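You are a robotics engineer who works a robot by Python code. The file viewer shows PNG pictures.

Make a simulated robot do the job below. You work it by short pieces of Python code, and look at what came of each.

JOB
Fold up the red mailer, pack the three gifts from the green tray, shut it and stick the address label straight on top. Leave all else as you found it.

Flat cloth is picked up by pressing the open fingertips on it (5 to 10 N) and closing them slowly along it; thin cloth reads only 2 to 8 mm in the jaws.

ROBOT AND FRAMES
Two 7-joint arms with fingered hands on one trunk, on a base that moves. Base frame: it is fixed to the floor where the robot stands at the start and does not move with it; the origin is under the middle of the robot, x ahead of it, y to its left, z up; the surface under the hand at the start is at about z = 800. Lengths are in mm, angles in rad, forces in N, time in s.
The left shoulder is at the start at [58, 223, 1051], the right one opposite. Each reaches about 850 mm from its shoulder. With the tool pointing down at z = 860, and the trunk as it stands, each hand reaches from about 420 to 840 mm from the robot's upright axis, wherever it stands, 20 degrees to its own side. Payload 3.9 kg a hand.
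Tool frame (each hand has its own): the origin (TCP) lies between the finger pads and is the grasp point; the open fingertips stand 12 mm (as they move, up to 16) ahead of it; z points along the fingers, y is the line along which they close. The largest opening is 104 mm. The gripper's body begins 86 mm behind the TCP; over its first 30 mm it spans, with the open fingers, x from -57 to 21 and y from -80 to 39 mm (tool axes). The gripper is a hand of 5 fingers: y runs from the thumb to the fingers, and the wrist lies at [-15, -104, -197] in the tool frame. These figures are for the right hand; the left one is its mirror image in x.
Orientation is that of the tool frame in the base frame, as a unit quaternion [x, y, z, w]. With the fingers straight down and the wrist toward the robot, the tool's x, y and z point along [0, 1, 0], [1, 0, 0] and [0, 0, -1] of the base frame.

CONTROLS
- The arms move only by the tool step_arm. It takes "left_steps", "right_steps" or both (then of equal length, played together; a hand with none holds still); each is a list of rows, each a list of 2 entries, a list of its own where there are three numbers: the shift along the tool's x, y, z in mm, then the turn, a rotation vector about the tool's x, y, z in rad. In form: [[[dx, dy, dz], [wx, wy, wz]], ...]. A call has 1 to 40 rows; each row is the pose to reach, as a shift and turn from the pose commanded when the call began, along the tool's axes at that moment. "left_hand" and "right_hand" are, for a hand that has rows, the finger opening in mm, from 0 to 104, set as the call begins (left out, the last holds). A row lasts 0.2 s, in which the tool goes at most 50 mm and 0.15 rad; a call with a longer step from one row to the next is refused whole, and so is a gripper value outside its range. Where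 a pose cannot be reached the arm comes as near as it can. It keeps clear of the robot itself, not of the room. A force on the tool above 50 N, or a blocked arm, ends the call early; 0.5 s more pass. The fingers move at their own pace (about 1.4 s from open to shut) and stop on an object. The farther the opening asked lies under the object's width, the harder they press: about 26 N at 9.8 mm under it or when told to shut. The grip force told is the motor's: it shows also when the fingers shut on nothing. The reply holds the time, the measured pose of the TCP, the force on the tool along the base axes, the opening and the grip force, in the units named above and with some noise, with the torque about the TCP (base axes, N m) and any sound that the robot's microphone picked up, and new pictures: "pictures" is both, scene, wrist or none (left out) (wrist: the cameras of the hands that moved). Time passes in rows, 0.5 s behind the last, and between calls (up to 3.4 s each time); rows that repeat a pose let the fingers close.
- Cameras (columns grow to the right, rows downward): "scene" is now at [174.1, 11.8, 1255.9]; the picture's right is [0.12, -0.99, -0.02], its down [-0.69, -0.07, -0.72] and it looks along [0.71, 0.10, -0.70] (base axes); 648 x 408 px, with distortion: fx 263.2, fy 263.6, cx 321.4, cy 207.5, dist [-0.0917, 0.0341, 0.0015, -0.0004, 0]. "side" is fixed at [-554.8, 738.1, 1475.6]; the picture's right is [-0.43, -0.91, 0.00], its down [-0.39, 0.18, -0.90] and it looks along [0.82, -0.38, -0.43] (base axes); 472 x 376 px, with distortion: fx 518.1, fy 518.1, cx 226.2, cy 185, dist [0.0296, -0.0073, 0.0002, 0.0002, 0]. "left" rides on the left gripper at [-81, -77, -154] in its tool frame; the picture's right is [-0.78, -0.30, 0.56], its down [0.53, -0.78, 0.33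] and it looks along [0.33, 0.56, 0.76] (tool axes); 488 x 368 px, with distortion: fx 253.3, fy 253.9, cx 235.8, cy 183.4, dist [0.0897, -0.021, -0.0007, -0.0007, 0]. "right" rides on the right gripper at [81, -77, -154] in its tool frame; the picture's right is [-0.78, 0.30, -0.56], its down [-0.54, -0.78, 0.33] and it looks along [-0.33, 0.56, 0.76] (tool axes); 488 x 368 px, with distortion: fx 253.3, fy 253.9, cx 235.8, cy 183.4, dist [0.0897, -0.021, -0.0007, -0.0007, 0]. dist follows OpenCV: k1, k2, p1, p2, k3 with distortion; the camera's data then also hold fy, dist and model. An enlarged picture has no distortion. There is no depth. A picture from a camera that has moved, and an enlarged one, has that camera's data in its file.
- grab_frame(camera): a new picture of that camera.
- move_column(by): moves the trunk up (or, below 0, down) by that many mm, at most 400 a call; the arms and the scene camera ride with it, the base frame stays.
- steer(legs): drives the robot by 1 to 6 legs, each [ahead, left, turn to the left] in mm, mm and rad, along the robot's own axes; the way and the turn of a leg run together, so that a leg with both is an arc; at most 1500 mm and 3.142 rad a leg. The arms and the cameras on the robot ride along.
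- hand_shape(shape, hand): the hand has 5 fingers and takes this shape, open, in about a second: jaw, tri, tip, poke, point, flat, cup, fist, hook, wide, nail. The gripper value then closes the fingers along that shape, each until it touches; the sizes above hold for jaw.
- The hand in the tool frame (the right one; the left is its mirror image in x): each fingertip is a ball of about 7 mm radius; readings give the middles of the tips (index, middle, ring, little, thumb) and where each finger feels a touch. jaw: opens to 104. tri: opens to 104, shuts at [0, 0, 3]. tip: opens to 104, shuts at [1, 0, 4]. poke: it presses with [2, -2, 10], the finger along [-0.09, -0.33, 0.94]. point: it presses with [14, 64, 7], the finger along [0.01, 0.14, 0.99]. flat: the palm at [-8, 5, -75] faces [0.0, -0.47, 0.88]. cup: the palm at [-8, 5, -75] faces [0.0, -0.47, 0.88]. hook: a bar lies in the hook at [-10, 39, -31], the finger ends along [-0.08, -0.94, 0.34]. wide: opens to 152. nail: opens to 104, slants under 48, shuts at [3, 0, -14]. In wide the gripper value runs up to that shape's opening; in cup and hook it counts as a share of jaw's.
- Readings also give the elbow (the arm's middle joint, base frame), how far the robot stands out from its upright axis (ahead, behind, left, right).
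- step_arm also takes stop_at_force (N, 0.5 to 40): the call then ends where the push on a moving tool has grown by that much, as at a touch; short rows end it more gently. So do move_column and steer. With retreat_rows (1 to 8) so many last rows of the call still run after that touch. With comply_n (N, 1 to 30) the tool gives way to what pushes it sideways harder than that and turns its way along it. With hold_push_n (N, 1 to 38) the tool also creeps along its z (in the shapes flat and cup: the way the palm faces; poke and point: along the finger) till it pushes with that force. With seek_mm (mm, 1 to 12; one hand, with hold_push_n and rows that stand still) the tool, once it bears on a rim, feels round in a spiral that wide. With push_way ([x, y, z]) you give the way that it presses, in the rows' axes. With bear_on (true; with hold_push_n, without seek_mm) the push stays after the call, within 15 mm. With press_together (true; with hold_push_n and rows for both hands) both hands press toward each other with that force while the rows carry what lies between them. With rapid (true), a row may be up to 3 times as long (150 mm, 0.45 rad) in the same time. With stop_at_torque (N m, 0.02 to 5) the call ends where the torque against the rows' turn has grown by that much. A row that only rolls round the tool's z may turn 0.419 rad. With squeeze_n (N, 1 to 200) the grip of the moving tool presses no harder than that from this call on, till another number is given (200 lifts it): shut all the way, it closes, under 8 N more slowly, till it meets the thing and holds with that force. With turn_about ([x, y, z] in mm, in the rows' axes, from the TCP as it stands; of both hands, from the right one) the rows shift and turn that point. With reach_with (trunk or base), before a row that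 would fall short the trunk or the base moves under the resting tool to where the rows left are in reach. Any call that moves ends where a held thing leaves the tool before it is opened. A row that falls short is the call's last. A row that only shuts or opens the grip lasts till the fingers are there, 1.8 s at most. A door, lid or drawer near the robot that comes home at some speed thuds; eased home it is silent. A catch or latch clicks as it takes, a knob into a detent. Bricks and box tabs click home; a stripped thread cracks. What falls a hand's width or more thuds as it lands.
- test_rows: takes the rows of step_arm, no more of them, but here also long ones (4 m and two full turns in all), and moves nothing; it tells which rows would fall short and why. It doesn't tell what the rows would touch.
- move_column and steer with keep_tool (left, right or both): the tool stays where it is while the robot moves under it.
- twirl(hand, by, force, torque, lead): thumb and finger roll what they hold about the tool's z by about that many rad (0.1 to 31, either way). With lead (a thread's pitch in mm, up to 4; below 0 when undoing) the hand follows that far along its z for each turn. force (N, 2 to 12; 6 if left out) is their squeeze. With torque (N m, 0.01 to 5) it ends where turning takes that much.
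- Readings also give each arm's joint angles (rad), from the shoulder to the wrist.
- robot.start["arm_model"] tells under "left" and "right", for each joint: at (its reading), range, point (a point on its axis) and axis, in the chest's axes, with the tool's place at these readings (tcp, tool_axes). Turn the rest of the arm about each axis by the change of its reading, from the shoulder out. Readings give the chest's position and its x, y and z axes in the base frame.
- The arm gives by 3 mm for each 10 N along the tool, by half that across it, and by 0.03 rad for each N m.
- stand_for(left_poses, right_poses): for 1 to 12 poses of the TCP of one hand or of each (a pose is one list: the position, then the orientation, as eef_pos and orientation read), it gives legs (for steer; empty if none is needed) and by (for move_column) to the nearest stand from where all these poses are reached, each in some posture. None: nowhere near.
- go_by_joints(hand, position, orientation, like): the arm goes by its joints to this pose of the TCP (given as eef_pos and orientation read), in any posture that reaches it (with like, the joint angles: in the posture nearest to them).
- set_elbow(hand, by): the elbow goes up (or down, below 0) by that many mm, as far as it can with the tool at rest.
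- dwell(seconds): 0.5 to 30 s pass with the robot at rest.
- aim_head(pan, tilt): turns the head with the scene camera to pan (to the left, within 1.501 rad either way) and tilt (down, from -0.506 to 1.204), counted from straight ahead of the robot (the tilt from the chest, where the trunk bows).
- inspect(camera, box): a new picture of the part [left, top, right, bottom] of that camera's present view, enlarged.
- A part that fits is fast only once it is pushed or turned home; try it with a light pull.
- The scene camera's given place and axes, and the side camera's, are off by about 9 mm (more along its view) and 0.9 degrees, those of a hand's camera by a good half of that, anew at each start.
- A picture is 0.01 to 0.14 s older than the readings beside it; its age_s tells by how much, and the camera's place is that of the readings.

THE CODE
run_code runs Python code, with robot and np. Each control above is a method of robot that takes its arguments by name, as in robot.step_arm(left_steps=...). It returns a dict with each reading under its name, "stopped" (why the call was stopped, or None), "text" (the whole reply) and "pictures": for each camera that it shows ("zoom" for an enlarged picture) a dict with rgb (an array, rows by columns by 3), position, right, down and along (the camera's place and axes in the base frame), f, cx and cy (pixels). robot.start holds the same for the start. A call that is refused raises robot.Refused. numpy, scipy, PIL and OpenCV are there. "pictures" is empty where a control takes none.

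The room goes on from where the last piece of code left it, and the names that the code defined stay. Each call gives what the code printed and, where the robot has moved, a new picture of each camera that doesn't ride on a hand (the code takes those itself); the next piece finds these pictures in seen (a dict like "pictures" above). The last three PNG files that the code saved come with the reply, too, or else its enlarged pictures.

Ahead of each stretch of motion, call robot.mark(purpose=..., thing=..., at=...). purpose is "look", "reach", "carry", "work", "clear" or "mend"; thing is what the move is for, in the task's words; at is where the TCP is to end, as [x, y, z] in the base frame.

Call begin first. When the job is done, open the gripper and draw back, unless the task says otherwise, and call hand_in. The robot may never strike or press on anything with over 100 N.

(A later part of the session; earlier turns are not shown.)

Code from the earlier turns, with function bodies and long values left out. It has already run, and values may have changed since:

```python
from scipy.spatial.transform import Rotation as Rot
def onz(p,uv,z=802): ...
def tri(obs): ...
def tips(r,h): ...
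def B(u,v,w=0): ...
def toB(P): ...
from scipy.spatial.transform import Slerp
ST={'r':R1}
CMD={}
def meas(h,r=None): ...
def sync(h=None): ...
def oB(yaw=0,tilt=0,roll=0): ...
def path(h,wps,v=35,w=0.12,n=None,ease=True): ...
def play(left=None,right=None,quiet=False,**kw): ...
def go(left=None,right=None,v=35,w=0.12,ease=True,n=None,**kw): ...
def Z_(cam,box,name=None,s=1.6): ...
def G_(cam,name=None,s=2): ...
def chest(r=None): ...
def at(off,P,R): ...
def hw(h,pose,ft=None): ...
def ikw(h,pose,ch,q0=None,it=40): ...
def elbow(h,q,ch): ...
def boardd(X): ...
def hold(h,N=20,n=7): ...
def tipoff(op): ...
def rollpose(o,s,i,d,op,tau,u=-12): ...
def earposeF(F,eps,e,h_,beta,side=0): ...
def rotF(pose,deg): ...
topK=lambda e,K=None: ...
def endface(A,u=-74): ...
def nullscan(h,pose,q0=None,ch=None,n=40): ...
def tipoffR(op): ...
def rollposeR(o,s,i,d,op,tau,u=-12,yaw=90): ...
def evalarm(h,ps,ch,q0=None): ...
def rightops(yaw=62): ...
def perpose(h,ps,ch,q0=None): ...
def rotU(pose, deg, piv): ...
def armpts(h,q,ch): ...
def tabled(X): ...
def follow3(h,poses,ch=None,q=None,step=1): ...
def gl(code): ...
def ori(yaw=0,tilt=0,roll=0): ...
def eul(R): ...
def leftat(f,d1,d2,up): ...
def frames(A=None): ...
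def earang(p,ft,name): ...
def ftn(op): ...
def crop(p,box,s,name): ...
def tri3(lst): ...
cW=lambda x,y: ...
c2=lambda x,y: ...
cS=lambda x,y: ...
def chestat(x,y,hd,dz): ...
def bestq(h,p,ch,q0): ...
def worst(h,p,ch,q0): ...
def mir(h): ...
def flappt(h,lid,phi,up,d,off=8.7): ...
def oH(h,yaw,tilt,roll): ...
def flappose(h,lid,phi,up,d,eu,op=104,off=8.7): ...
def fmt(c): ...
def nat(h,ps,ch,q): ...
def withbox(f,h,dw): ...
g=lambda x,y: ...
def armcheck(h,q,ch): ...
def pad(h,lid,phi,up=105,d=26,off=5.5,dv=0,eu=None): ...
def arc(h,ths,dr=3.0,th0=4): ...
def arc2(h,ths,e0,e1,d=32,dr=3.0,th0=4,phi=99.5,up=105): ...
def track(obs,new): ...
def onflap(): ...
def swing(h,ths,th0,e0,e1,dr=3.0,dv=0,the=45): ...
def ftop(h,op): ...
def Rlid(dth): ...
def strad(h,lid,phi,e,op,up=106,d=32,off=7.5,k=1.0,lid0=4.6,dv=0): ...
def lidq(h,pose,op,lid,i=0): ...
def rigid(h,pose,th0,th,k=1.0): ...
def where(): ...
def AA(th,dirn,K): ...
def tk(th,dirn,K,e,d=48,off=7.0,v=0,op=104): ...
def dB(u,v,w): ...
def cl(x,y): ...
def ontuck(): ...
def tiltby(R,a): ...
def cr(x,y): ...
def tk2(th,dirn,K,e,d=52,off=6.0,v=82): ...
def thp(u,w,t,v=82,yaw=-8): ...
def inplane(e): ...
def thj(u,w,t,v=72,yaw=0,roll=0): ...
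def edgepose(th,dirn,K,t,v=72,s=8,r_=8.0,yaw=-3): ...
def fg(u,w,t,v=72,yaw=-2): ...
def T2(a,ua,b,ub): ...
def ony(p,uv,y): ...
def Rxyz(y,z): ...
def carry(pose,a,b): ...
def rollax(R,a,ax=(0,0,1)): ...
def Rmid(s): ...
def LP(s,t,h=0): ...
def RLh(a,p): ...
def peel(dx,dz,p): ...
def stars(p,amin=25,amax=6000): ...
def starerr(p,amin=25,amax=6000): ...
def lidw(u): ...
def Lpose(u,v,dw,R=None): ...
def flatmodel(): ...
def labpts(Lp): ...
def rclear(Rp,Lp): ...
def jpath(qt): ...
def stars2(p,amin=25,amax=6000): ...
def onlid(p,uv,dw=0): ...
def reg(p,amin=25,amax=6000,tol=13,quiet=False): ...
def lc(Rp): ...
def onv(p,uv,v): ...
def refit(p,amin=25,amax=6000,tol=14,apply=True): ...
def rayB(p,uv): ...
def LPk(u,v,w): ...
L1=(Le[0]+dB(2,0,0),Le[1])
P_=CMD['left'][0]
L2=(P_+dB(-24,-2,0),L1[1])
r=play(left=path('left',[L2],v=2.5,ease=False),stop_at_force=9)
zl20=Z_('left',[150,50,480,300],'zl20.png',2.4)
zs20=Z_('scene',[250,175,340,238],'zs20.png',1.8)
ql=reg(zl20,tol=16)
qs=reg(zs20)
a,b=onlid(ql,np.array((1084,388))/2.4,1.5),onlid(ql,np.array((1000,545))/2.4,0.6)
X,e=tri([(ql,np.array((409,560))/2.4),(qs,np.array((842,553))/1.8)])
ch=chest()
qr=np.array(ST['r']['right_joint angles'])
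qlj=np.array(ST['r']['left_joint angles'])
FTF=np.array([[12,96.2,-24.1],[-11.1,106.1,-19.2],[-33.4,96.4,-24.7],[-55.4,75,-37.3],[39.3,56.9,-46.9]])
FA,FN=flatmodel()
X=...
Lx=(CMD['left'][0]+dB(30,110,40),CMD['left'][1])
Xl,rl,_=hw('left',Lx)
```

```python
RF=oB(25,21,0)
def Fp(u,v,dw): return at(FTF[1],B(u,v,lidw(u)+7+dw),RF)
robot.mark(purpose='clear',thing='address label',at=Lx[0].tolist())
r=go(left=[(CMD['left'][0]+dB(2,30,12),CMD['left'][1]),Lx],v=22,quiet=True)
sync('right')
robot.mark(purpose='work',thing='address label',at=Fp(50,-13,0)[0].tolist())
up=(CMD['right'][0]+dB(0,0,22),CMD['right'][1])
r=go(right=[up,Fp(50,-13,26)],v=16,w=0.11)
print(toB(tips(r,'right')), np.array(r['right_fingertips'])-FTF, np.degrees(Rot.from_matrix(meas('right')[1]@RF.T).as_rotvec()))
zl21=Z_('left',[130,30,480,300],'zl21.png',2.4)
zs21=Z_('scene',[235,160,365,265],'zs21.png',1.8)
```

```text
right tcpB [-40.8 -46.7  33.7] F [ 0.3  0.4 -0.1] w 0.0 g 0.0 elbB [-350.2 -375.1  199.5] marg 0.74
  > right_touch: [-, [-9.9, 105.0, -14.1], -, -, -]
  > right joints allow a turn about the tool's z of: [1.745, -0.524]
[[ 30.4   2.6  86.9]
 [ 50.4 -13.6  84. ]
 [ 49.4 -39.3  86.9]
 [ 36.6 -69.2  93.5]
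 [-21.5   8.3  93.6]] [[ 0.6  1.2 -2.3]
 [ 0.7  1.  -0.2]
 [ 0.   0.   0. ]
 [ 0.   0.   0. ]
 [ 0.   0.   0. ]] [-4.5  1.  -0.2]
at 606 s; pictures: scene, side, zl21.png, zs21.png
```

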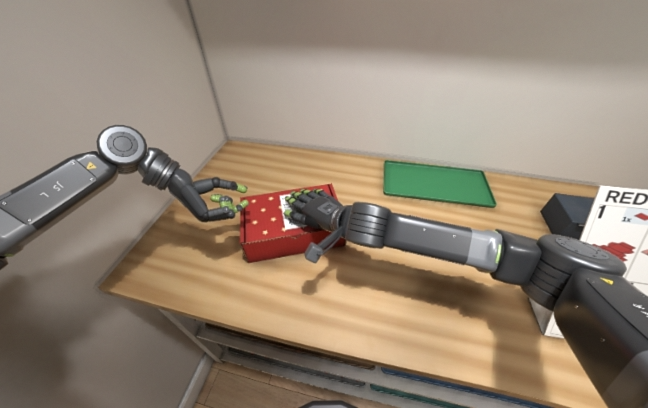

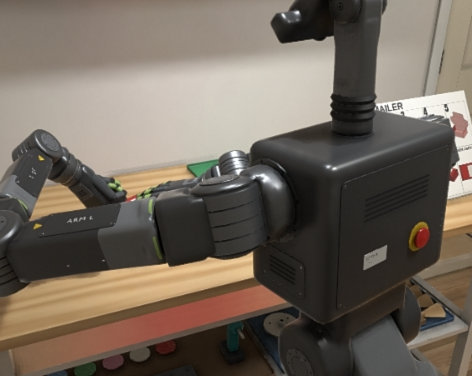

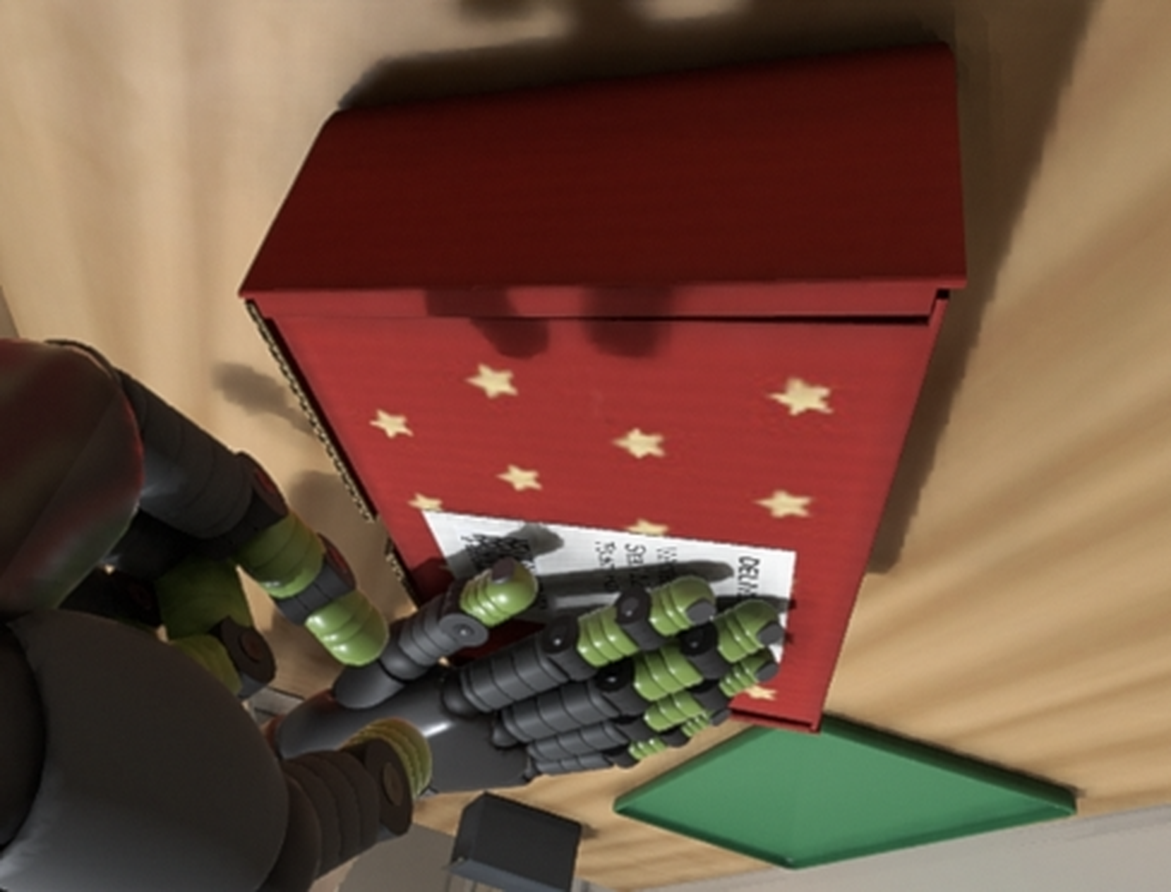

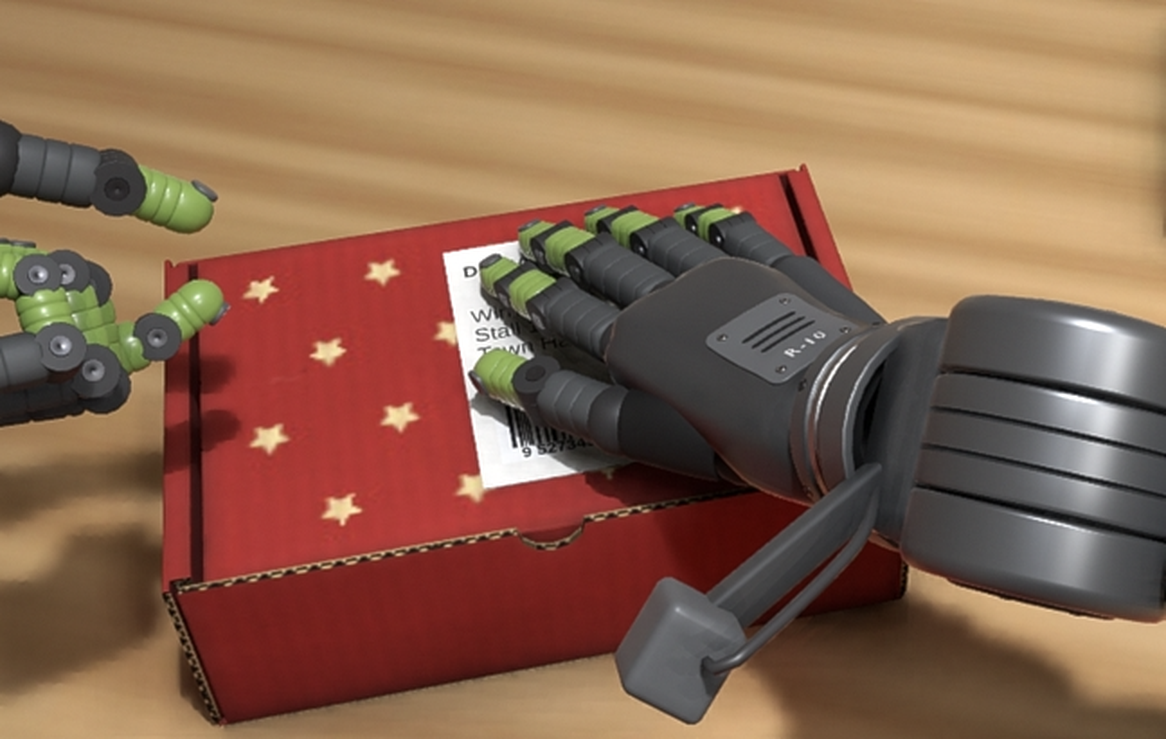

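```python
sync('right'); C0=CMD['right']
refit(zs21)
def press(N=18,n=9):
    c=CMD['right']; r=play(right=[c]*n,hold_push_n=N,push_way=(c[1].T@[0,0,-1]).tolist())
    print([l for l in r['text'].split('\n') if 'right_mean' in l or 'push' in l or 'went' in l]); print(toB(tips(r,'right'))); return r
robot.mark(purpose='work',thing='address label',at=C0[0].tolist())
r=press()
print(r['text'][-500:])
zl22=Z_('left',[200,130,420,290],'zl22.png',2.4)
```

```text
6 stars, box moved [-0.56, -0.93, -0.42] res 0.3
right tcpB [-37.7 -44.7  22.6] F [ 0.2 -0.1 17.2] w 0.0 g 0.1 elbB [-354.7 -376.8  183.1] marg 0.76
  > right_touch: [[11.4, 96.8, -23.0], [-10.6, 106.6, -18.5], [-32.7, 97.1, -20.3], -, -]
  > right joints allow a turn about the tool's z of: [1.92, -0.524]
['right_mean force: [-0.79, -1.08, 10.82]']
[[ 30.2   4.2  82. ]
 [ 49.3 -12.6  82.3]
 [ 51.8 -36.1  82.4]
 [ 36.3 -67.9  86.5]
 [-22.6   9.1  84.7]]
-32.7, 97.1, -20.3], -, -]
right_joint angles: [1.1, 0.483, -1.405, 1.758, 0.335, -0.806, 0.883]
right_elbow: [374.0, -58.6, 983.1]
right joints allow a turn about the tool's z of: [1.92, -0.524]
trunk travel left (down, up): [-252.0, 139.0]
robot x, y, heading: [24.5, 239.2, 0.187]
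stands out: [629.0, 393.0, 560.0, 422.0]
chest position: [13.9, 239.2, 1136.2]
chest axes: [[0.9805, 0.1834, -0.0703], [-0.1839, 0.9829, -0.0007], [0.069, 0.0136, 0.9975]]
head pan, tilt: [0.0, 0.719]
stops so far: 1
at 609 s; pictures: scene, side, zl22.png
```

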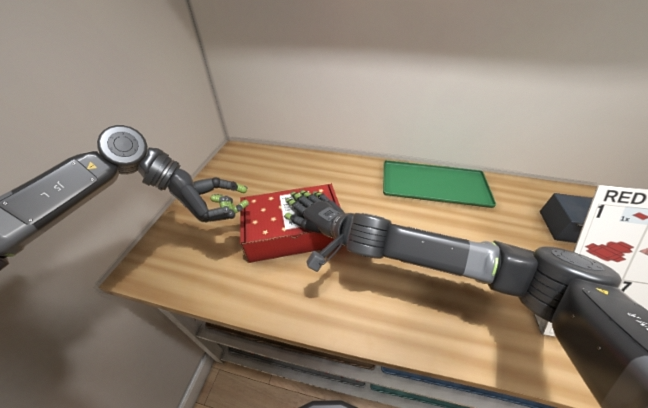

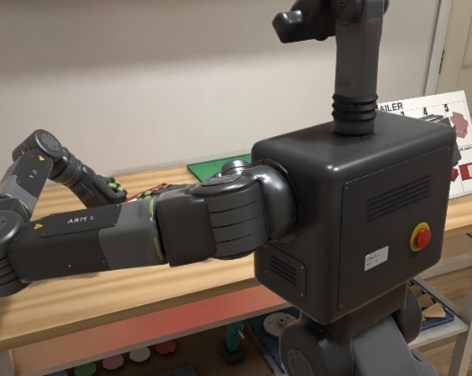

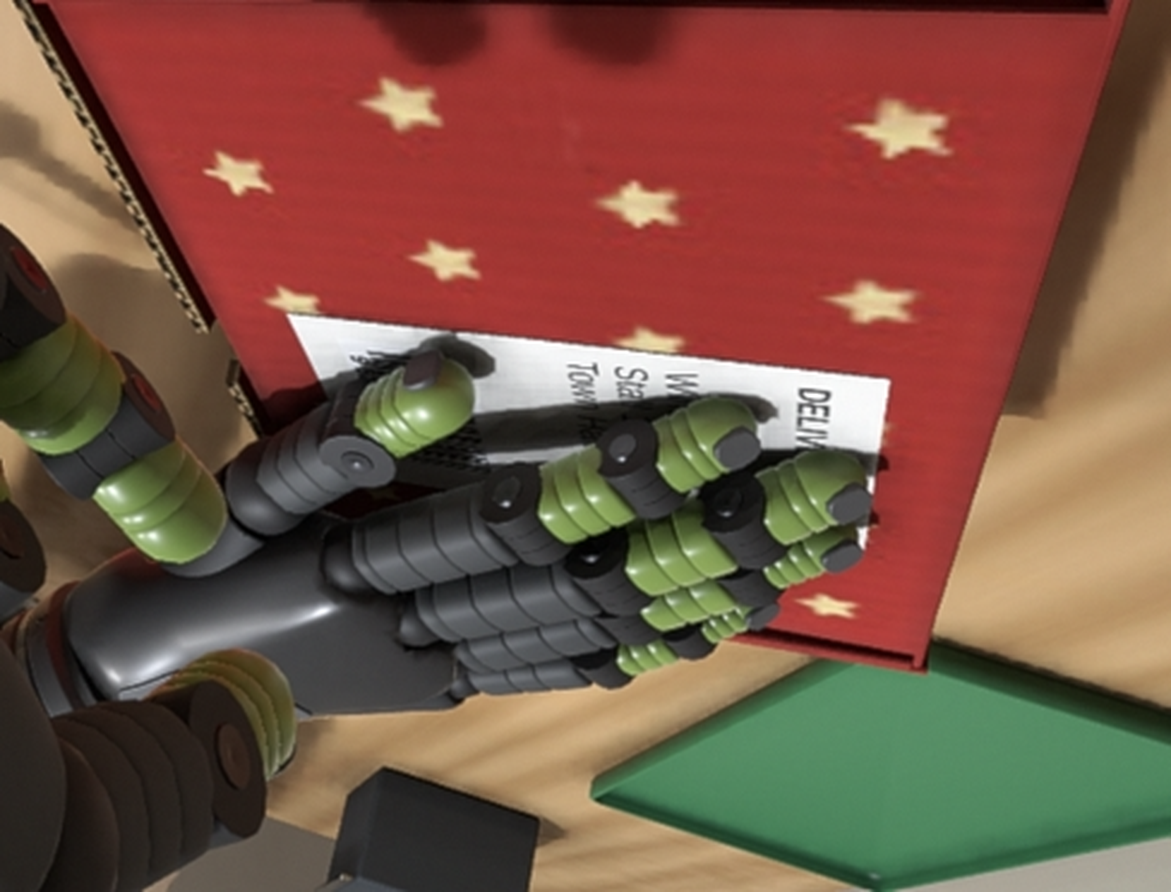

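```python
def step_press(u,Rn_,deep=17):
    global C0
    CMD['right']=(C0[0]-np.array([0,0,deep]),C0[1])
    tgt=at(FTF[1],B(u,-13,lidw(u)+7+6),Rn_)
    robot.mark(purpose='work',thing='address label',at=(tgt[0]-np.array([0,0,6])).tolist())
    w1=(C0[0]+np.array([0,0,8.]),C0[1]); w2=((w1[0]+tgt[0])/2+np.array([0,0,5.]),Rn_)
    r=go(right=[w1,w2,tgt],v=11,quiet=True); print('free',toB(tips(r,'right'))[1],r['right_force'])
    sync('right'); C0=CMD['right']
    return press(18,9)
RF2=oB(25,14,0)
r=step_press(11,RF2)
zl23=Z_('left',[200,130,420,290],'zl23.png',2.4)
```

```text
free [ 12.6 -13.   81.6] [1.2, -0.2, 2.6]
right tcpB [-81.4 -45.6  26. ] F [-1.7 -2.1 14.8] w 95.9 g 0.0 elbB [-368.7 -389.9  181.6] marg 0.61
  > right_touch: [-, [-11.0, 108.6, -19.0], [-33.9, 97.7, -21.8], -, -]
  > right joints allow a turn about the tool's z of: [1.396, -0.698]
['right_mean force: [0.28, -1.88, 11.53]']
[[ -9.5   2.5  82.9]
 [ 11.  -13.9  80.6]
 [ 11.1 -38.4  80.5]
 [ -3.4 -69.8  84.4]
 [-61.4   7.7  87.2]]
at 613 s; pictures: scene, side, zl23.png
```

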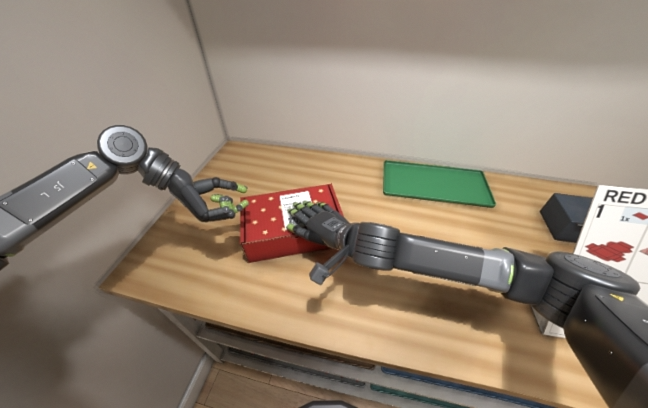

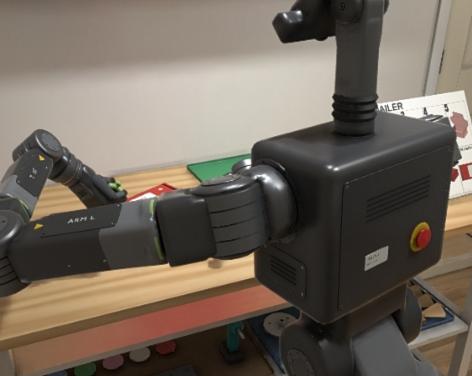

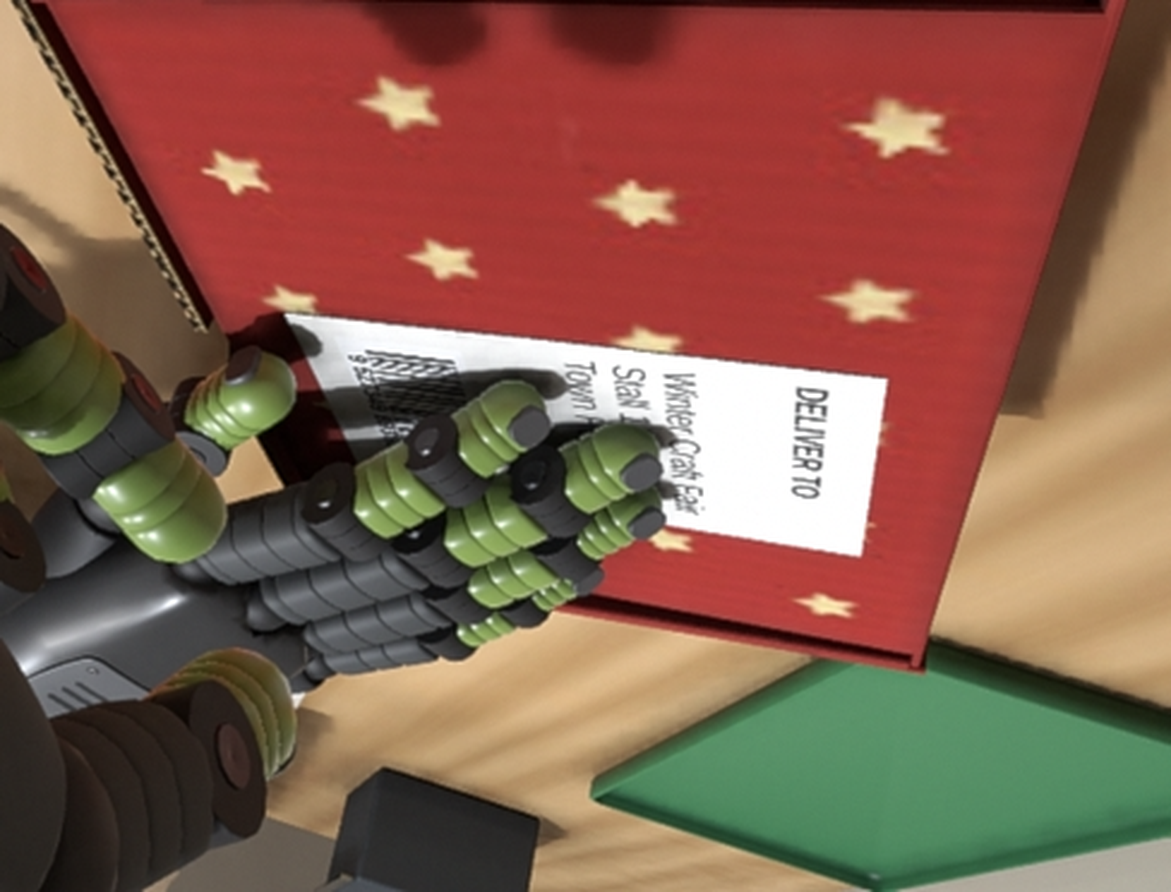

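```python
deep=23
Cd=(C0[0]-np.array([0,0,deep]),C0[1]); CMD['right']=Cd
tipW=Cd[0]+Cd[1]@FTF[1]
fdir=dB(np.cos(np.radians(25)),np.sin(np.radians(25)),0); ldir=np.cross([0,0,1],fdir)
Q=Rot.from_rotvec(-np.radians(8)*fdir).as_matrix()@Rot.from_rotvec(np.radians(3)*ldir).as_matrix()
Rk=Q@Cd[1]; print('tips rel mid',((FTF-FTF[1])@Rk.T)[:,2],((FTF-FTF[1])@Cd[1].T)[:,2])
# turn about the measured fingertip
pm=meas('right'); tw=tips(ST['r'],'right')[1]; dP=(tw+Q@(pm[0]-tw))-pm[0]
K=(Cd[0]+dP,Rk)
robot.mark(purpose='work',thing='address label',at=(pm[0]+dP).tolist())
ps=path('right',[K],n=4)+[K]*4
r=play(right=ps,hold_push_n=18,push_way=(Cd[1].T@[0,0,-1]).tolist())
print(toB(tips(r,'right')))
C0=(C0[0]+dP,Rk)
```

```text
tips rel mid [-0.6  0.   6.6 17.8  9.8] [ 2.1  0.   3.  10.  14.1]
right tcpB [-79.1 -50.1  32.7] F [ 2.1 -0.1 19.1] w 95.9 g 0.1 elbB [-353.1 -379.3  191.5] marg 0.59
  > right_touch: [[12.0, 95.1, -21.2], [-10.4, 105.9, -15.9], [-31.8, 93.9, -16.5], -, -]
  > right joints allow a turn about the tool's z of: [1.396, -3.491]
[[ -8.3   3.   81.4]
 [ 10.9 -14.2  81.5]
 [ 10.  -37.3  82.6]
 [ -2.9 -66.9  96. ]
 [-60.3  10.6  86.9]]
at 615 s; pictures: scene, side
```

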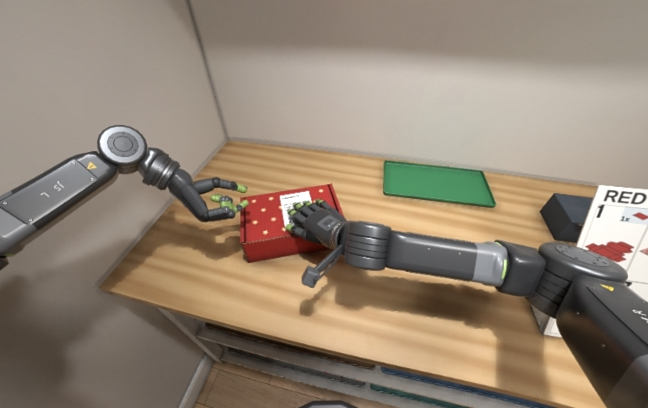

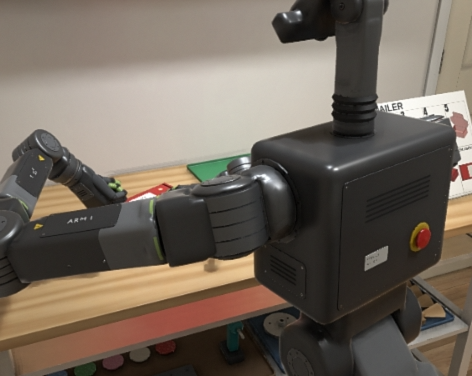

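```python
CMD['right']=(C0[0]-np.array([0,0,23]),C0[1])
RF3=oB(25,7,3); u=-26
tgt=at(FTF[1],B(u,-13.5,lidw(u)+7+6),RF3)
robot.mark(purpose='work',thing='address label',at=(tgt[0]-np.array([0,0,6])).tolist())
w1=(C0[0]+np.array([0,0,10.]),C0[1]); w2=((w1[0]+tgt[0])/2+np.array([0,0,6.]),Slerp([0,1],Rot.from_matrix([C0[1],RF3]))(0.6).as_matrix())
r=go(right=[w1,w2,tgt],v=11,quiet=True); print('free',toB(tips(r,'right')),r['right_force'])
sync('right'); C0=CMD['right']
r=press(16,9)
zl24=Z_('left',[170,130,420,310],'zl24.png',2.4)
```

```text
free [[-46.    2.9  90.2]
 [-28.6 -13.1  84.5]
 [-25.9 -35.9  89. ]
 [-38.1 -67.8  97.6]
 [-95.6   9.3 110.1]] [0.5, -0.4, 1.5]
right tcpB [-123.9  -45.2   38.1] F [-3.3 -2.5 14.6] w 0.3 g 0.0 elbB [-372.1 -396.6  189.5] marg 0.49
  > right_touch: [[10.9, 95.9, -19.3], [-10.7, 108.6, -19.3], [-32.7, 99.5, -22.0], -, -]
  > right joints allow a turn about the tool's z of: [2.269, -3.491]
['right_mean force: [-1.59, -1.94, 8.82]']
[[-46.1   2.7  79.8]
 [-24.5 -12.1  78.9]
 [-24.7 -37.2  80.1]
 [-38.3 -68.3  85.3]
 [-96.4   8.4  96. ]]
at 620 s; pictures: scene, side, zl24.png
```

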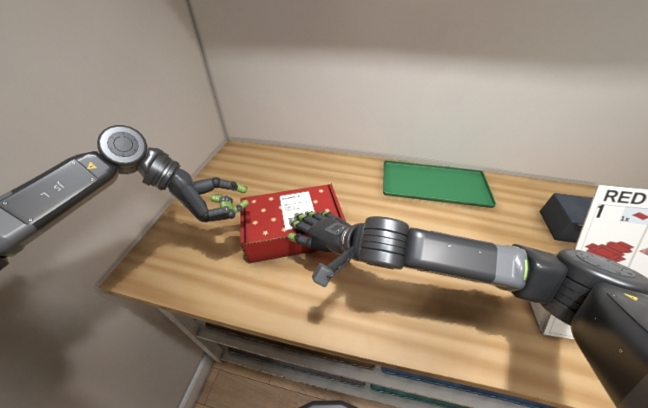

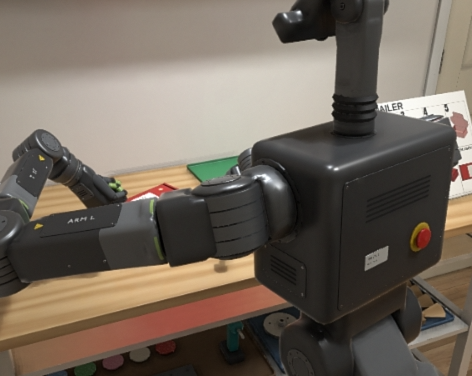

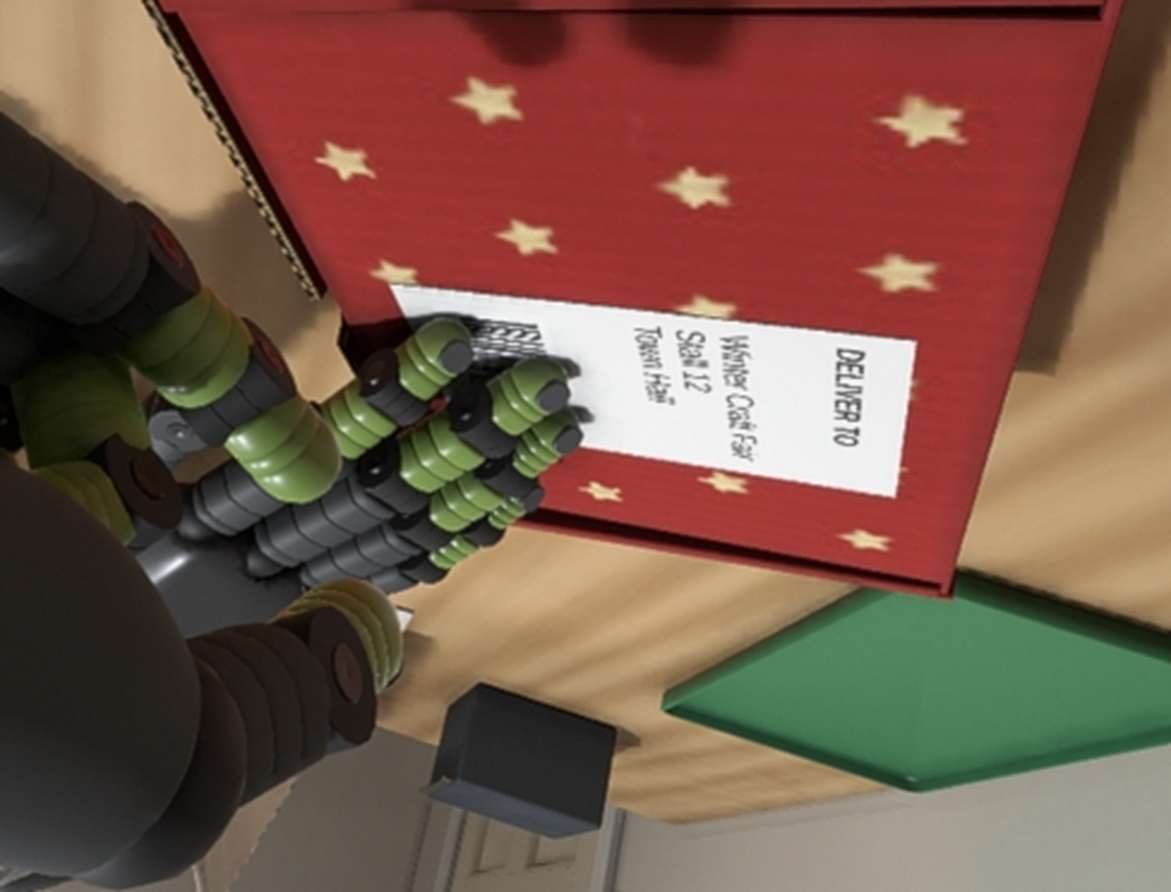

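```python
Cd=(C0[0]-np.array([0,0,22]),C0[1]); CMD['right']=Cd
pm=meas('right'); tw=tips(ST['r'],'right')[1]
def rock(a):
    Q=Rot.from_rotvec(np.radians(a)*fdir).as_matrix(); return (Cd[0]+(tw+Q@(pm[0]-tw))-pm[0],Q@Cd[1])
robot.mark(purpose='work',thing='address label',at=pm[0].tolist())
ps=[rock(a) for a in (2,4.5,6,6,6,3,-1,-5,-8,-9,-9,-9)]
r=play(right=ps,hold_push_n=16,push_way=(Cd[1].T@[0,0,-1]).tolist())
print(toB(tips(r,'right')),r['right_moment'])
Ck=ps[-1]
```

```text
right tcpB [-120.8  -48.8   40.1] F [ 0.4  1.7 16.2] w 0.3 g 0.0 elbB [-359.8 -384.8  191.6] marg 0.47
  > right_touch: [[12.5, 96.6, -20.1], [-9.6, 105.9, -16.1], [-32.4, 93.9, -16.1], -, -]
  > right joints allow a turn about the tool's z of: [1.047, -3.665]
[[-45.3   4.2  79.6]
 [-25.7 -11.7  80. ]
 [-27.4 -37.2  80.2]
 [-38.6 -65.4  95.4]
 [-96.4  12.3  91.6]] [1.06, -1.22, 0.08]
at 623 s; pictures: scene, side
```

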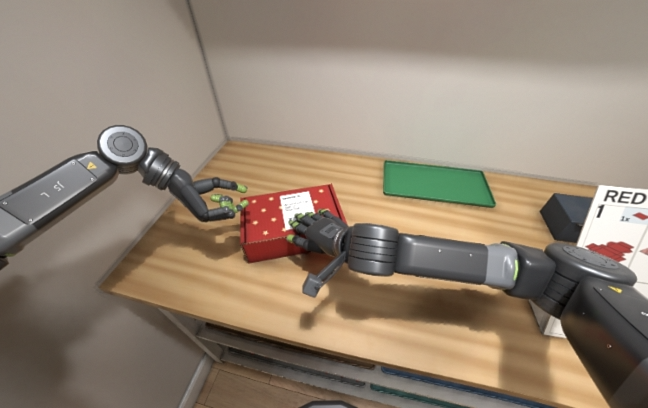

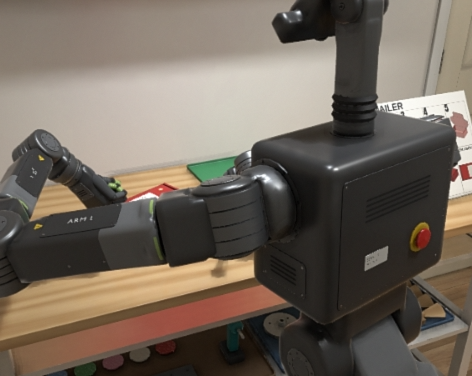

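```python
CMD['right']=Ck; ch=chest()
w1=(Ck[0]+np.array([0,0,45.]),Ck[1])
for d_ in ((-10,-70,190),(-30,-60,210),(0,-90,220)):
    Rend=(Ck[0]+dB(*d_),oB(25,10,0)); q=np.array(ST['r']['right_joint angles']); o=[]
    for p in path('right',[w1,Rend],v=25):
        q,m=ikw('right',p,ch,q,20); Xa,ra=armpts('right',q,ch); o.append((m,(boardd(Xa)-ra).min()))
    print(d_,np.round(np.min(o,0),2).tolist(),np.round(o[-1],2).tolist(),elbow('right',q,ch))
```

```text
(-10, -70, 190) [0.37, 46.78] [0.37, 71.09] [ 374.6 -130.5 1087.2]
(-30, -60, 210) [0.32, 46.75] [0.32, 72.76] [ 378.7 -125.5 1096.5]
(0, -90, 220) [0.41, 46.74] [0.44, 79.55] [ 373.4 -136.4 1101.7]
at 623 s; pictures: none, as the robot has not moved
```

```python
Rend=(Ck[0]+dB(0,-90,200),oB(25,10,0))
robot.mark(purpose='clear',thing='red mailer',at=(Rend[0]-np.array([0,0,0])).tolist())
r=go(right=[w1,Rend],v=26); sync('right')
zl25=Z_('left',[170,130,420,310],'zl25.png',2.4)
zs25=Z_('scene',[232,168,356,268],'zs25.png',1.8)
zr25=G_('right','zr25.png',2)
```

```text
right tcpB [-122.5 -142.6  229. ] F [-0.7 -1.2 -0.8] w 0.3 g 0.0 elbB [-386.4 -450.9  290.1] marg 0.41
  > right joints allow a turn about the tool's z of: [2.967, -3.491]
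at 626 s; pictures: scene, side, zl25.png, zs25.png, zr25.png
```

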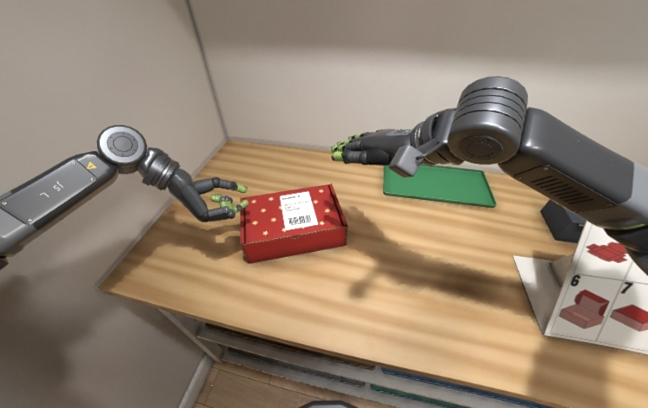

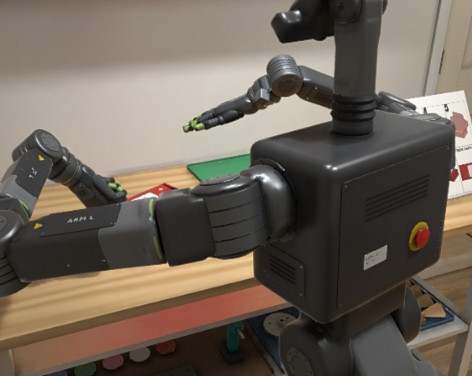

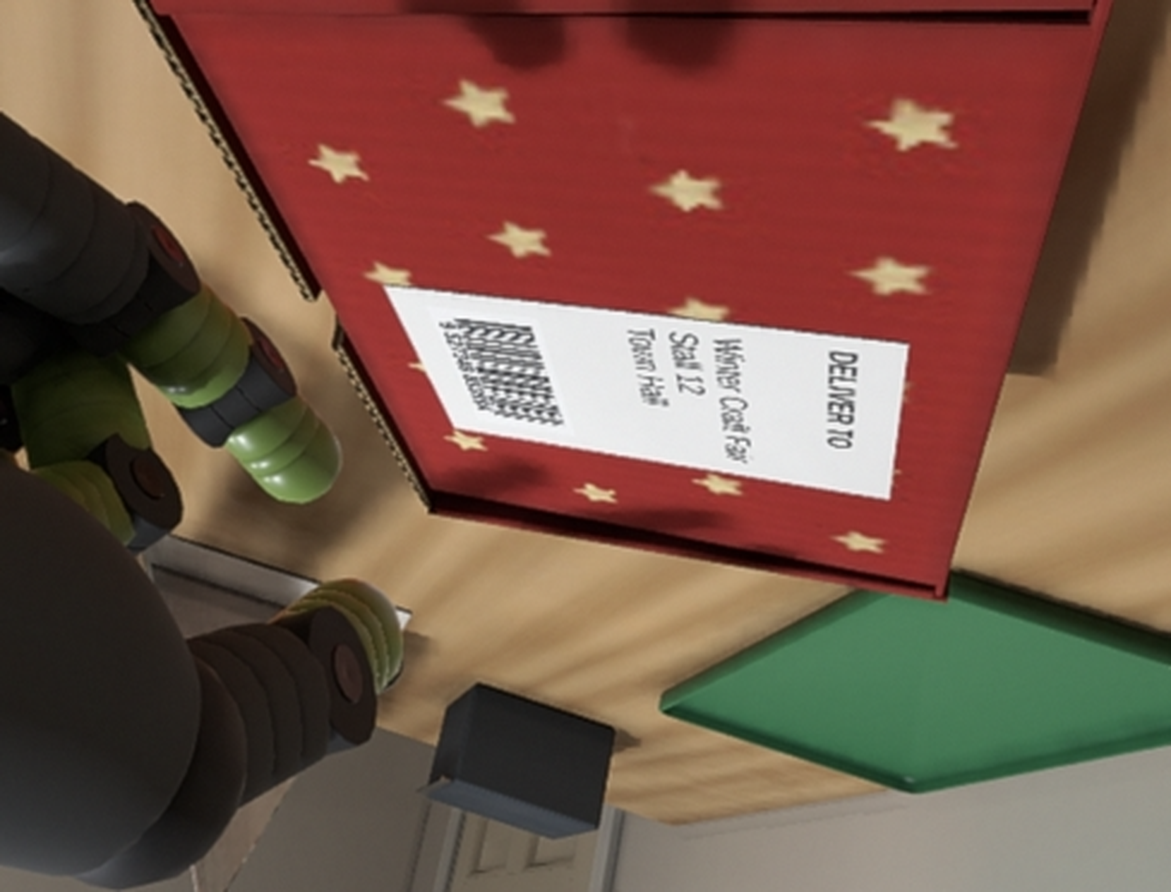

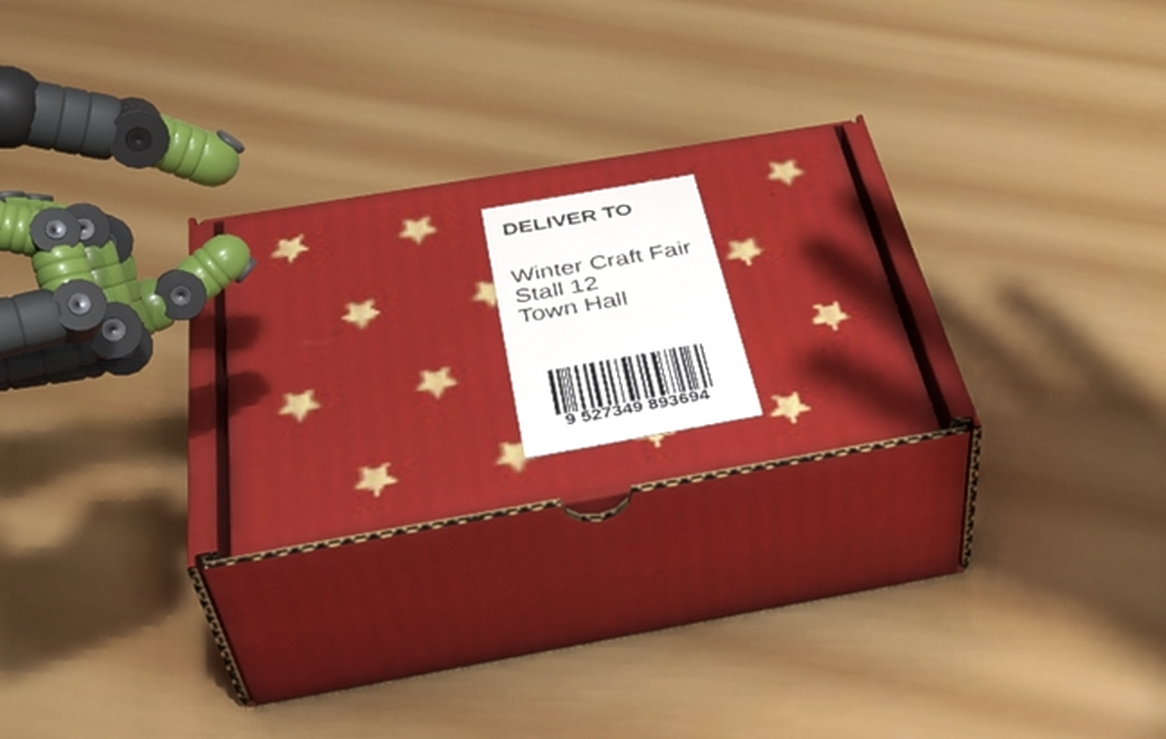

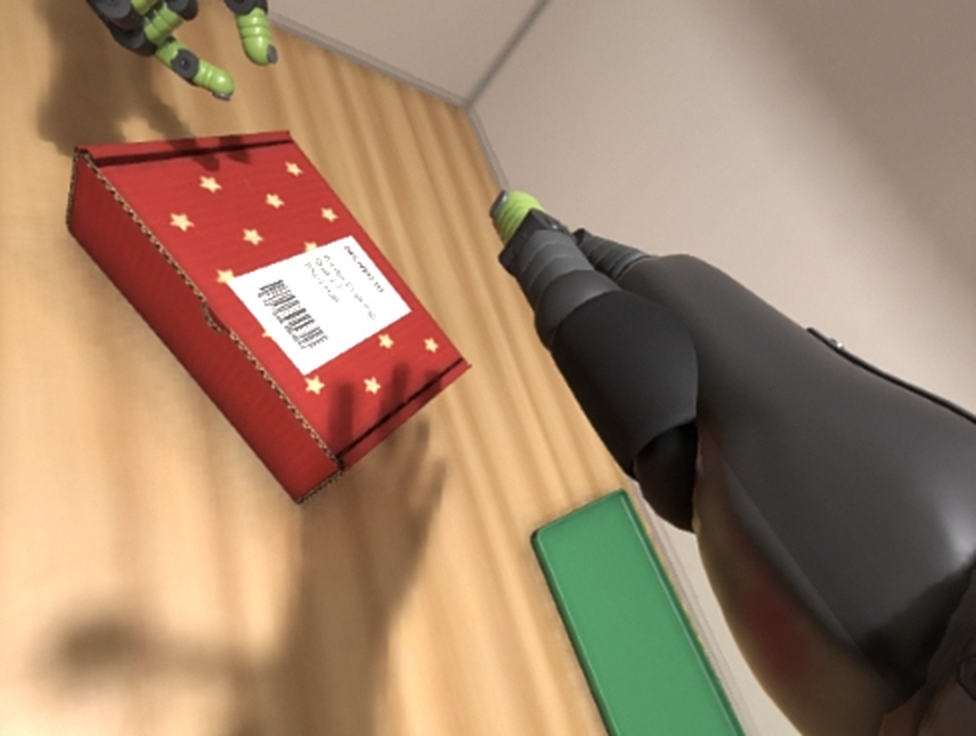

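```python
refit(zs25); qs=reg(zs25); ql=reg(zl25,tol=16)
for q_,s_,cs_ in ((qs,1.8,((481,209),(695,174),(763,413),(527,458))),(ql,2.4,((908,344),(890,499),(455,427),(383,285)))):
    C_=np.array([onlid(q_,np.array(c)/s_,0.5) for c in cs_]); print(C_[:,:2].round(1).tolist(),'centre',C_.mean(0))
    d1=(C_[0]+C_[1]-C_[2]-C_[3]); d2=(C_[0]+C_[3]-C_[1]-C_[2]); print(' yaw %.2f %.2f'%(np.degrees(np.arctan2(d1[1],d1[0])),np.degrees(np.arctan2(-d2[0],d2[1]))))
za=Z_('left',[240,175,370,245],'za.png',2.4)
zb=Z_('right',[105,110,215,195],'zb.png',2.4)
```

```text
10 stars, box moved [-1.52, -0.69, 0.18] res 0.3
10 stars; shift [ 0.1 -0.4 -1.8] rot [ 0.1 -0.   0. ] res [0.3 0.2 0.4 0.1 0.2 0.3 0.1 0.1 0.3 0.3]
8 stars; shift [ 0.2 -5.2 -0.8] rot [ 0.1 -0.1 -0.1] res [0.1 0.7 0.1 0.4 0.1 0.5 0.2 0.1]
[[60.2, 21.2], [61.0, -55.8], [-53.2, -56.9], [-54.7, 19.1]] centre [  3.3 -18.1  74.9]
 yaw 0.79 0.84
[[60.0, 21.0], [61.4, -55.2], [-53.0, -56.2], [-54.5, 19.2]] centre [  3.5 -17.8  74.9]
 yaw 0.68 1.08
at 626 s; pictures: za.png, zb.png
```

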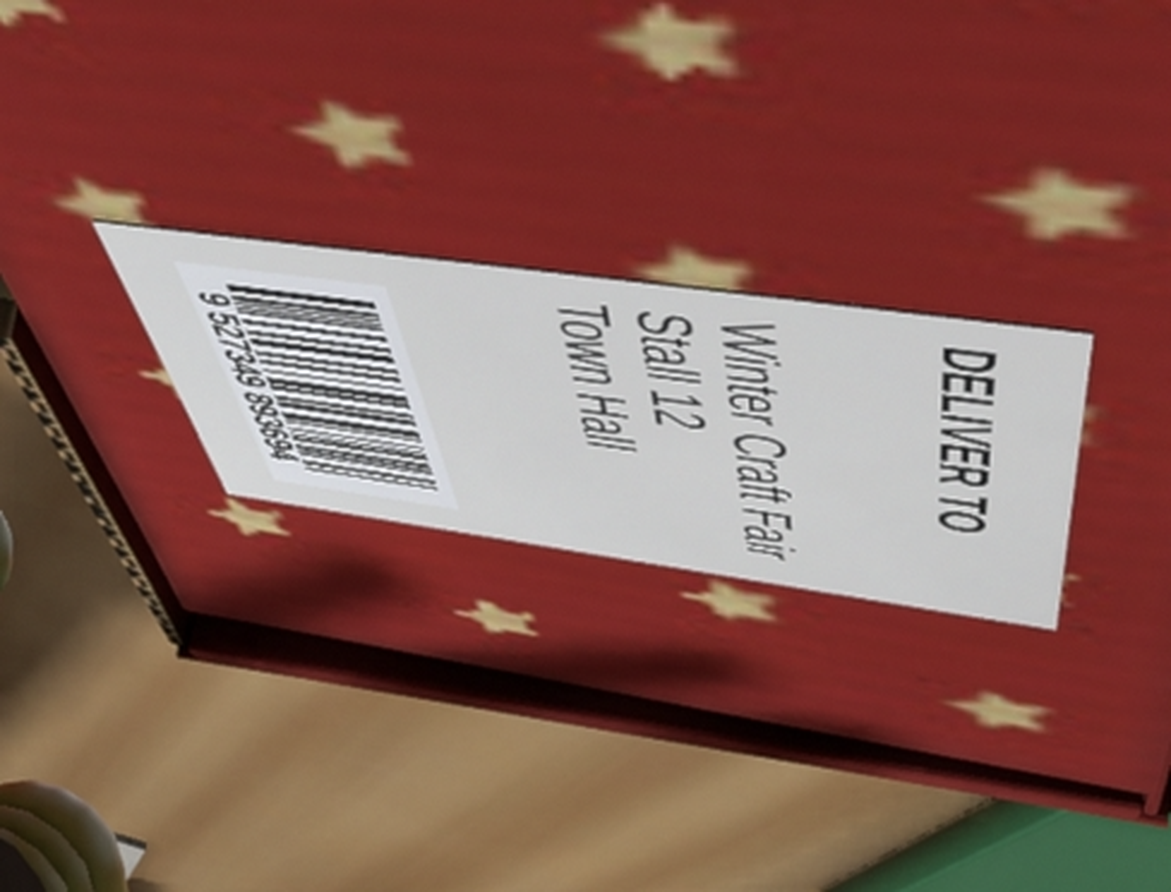

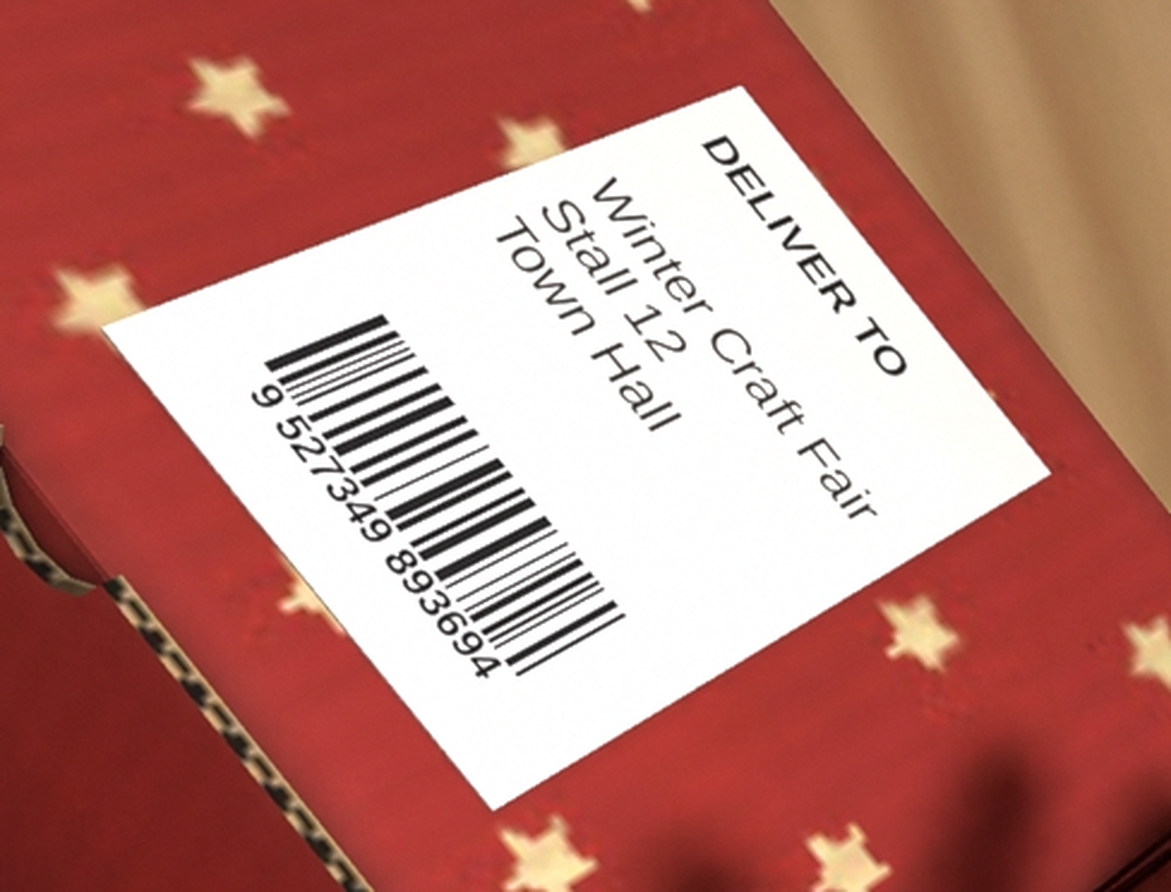

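```python
print('dispenser',onz(zl25,np.array((478,685))/2.4,800.3),onz(zl25,np.array((614,727))/2.4,800.3))
ch=chest(); Lend=(CMD['left'][0]+np.array([-10,-5,130.]),CMD['left'][1]); q=np.array(ST['r']['left_joint angles']); o=[]
for p in path('left',[Lend],v=22):
    q,m=ikw('left',p,ch,q,20); X,rr=armpts('left',q,ch); o.append((m,(878-X[:,1]-rr).min()))
print(np.min(o,0))
if np.min(o,0)[0]>0.2 and np.min(o,0)[1]>25:
    robot.mark(purpose='clear',thing='red mailer',at=Lend[0].tolist())
    r=go(left=[Lend],v=24,left_hand=90)
    zf=Z_('scene',[215,150,400,280],'zf.png',1.8)
```

```text
dispenser [ 641.4 -278.6  800.3] [ 746.8 -273.4  800.3]
[ 0.5 45.1]
left tcpB [-32.7  97.8 294.6] F [-0.3 -0.3 -0.8] w 88.7 g 0.0 elbB [-239.5  458.9  328.4] marg 0.55
  > left joints allow a turn about the tool's z of: [2.269, -3.316]
at 628 s; pictures: scene, side, zf.png
```

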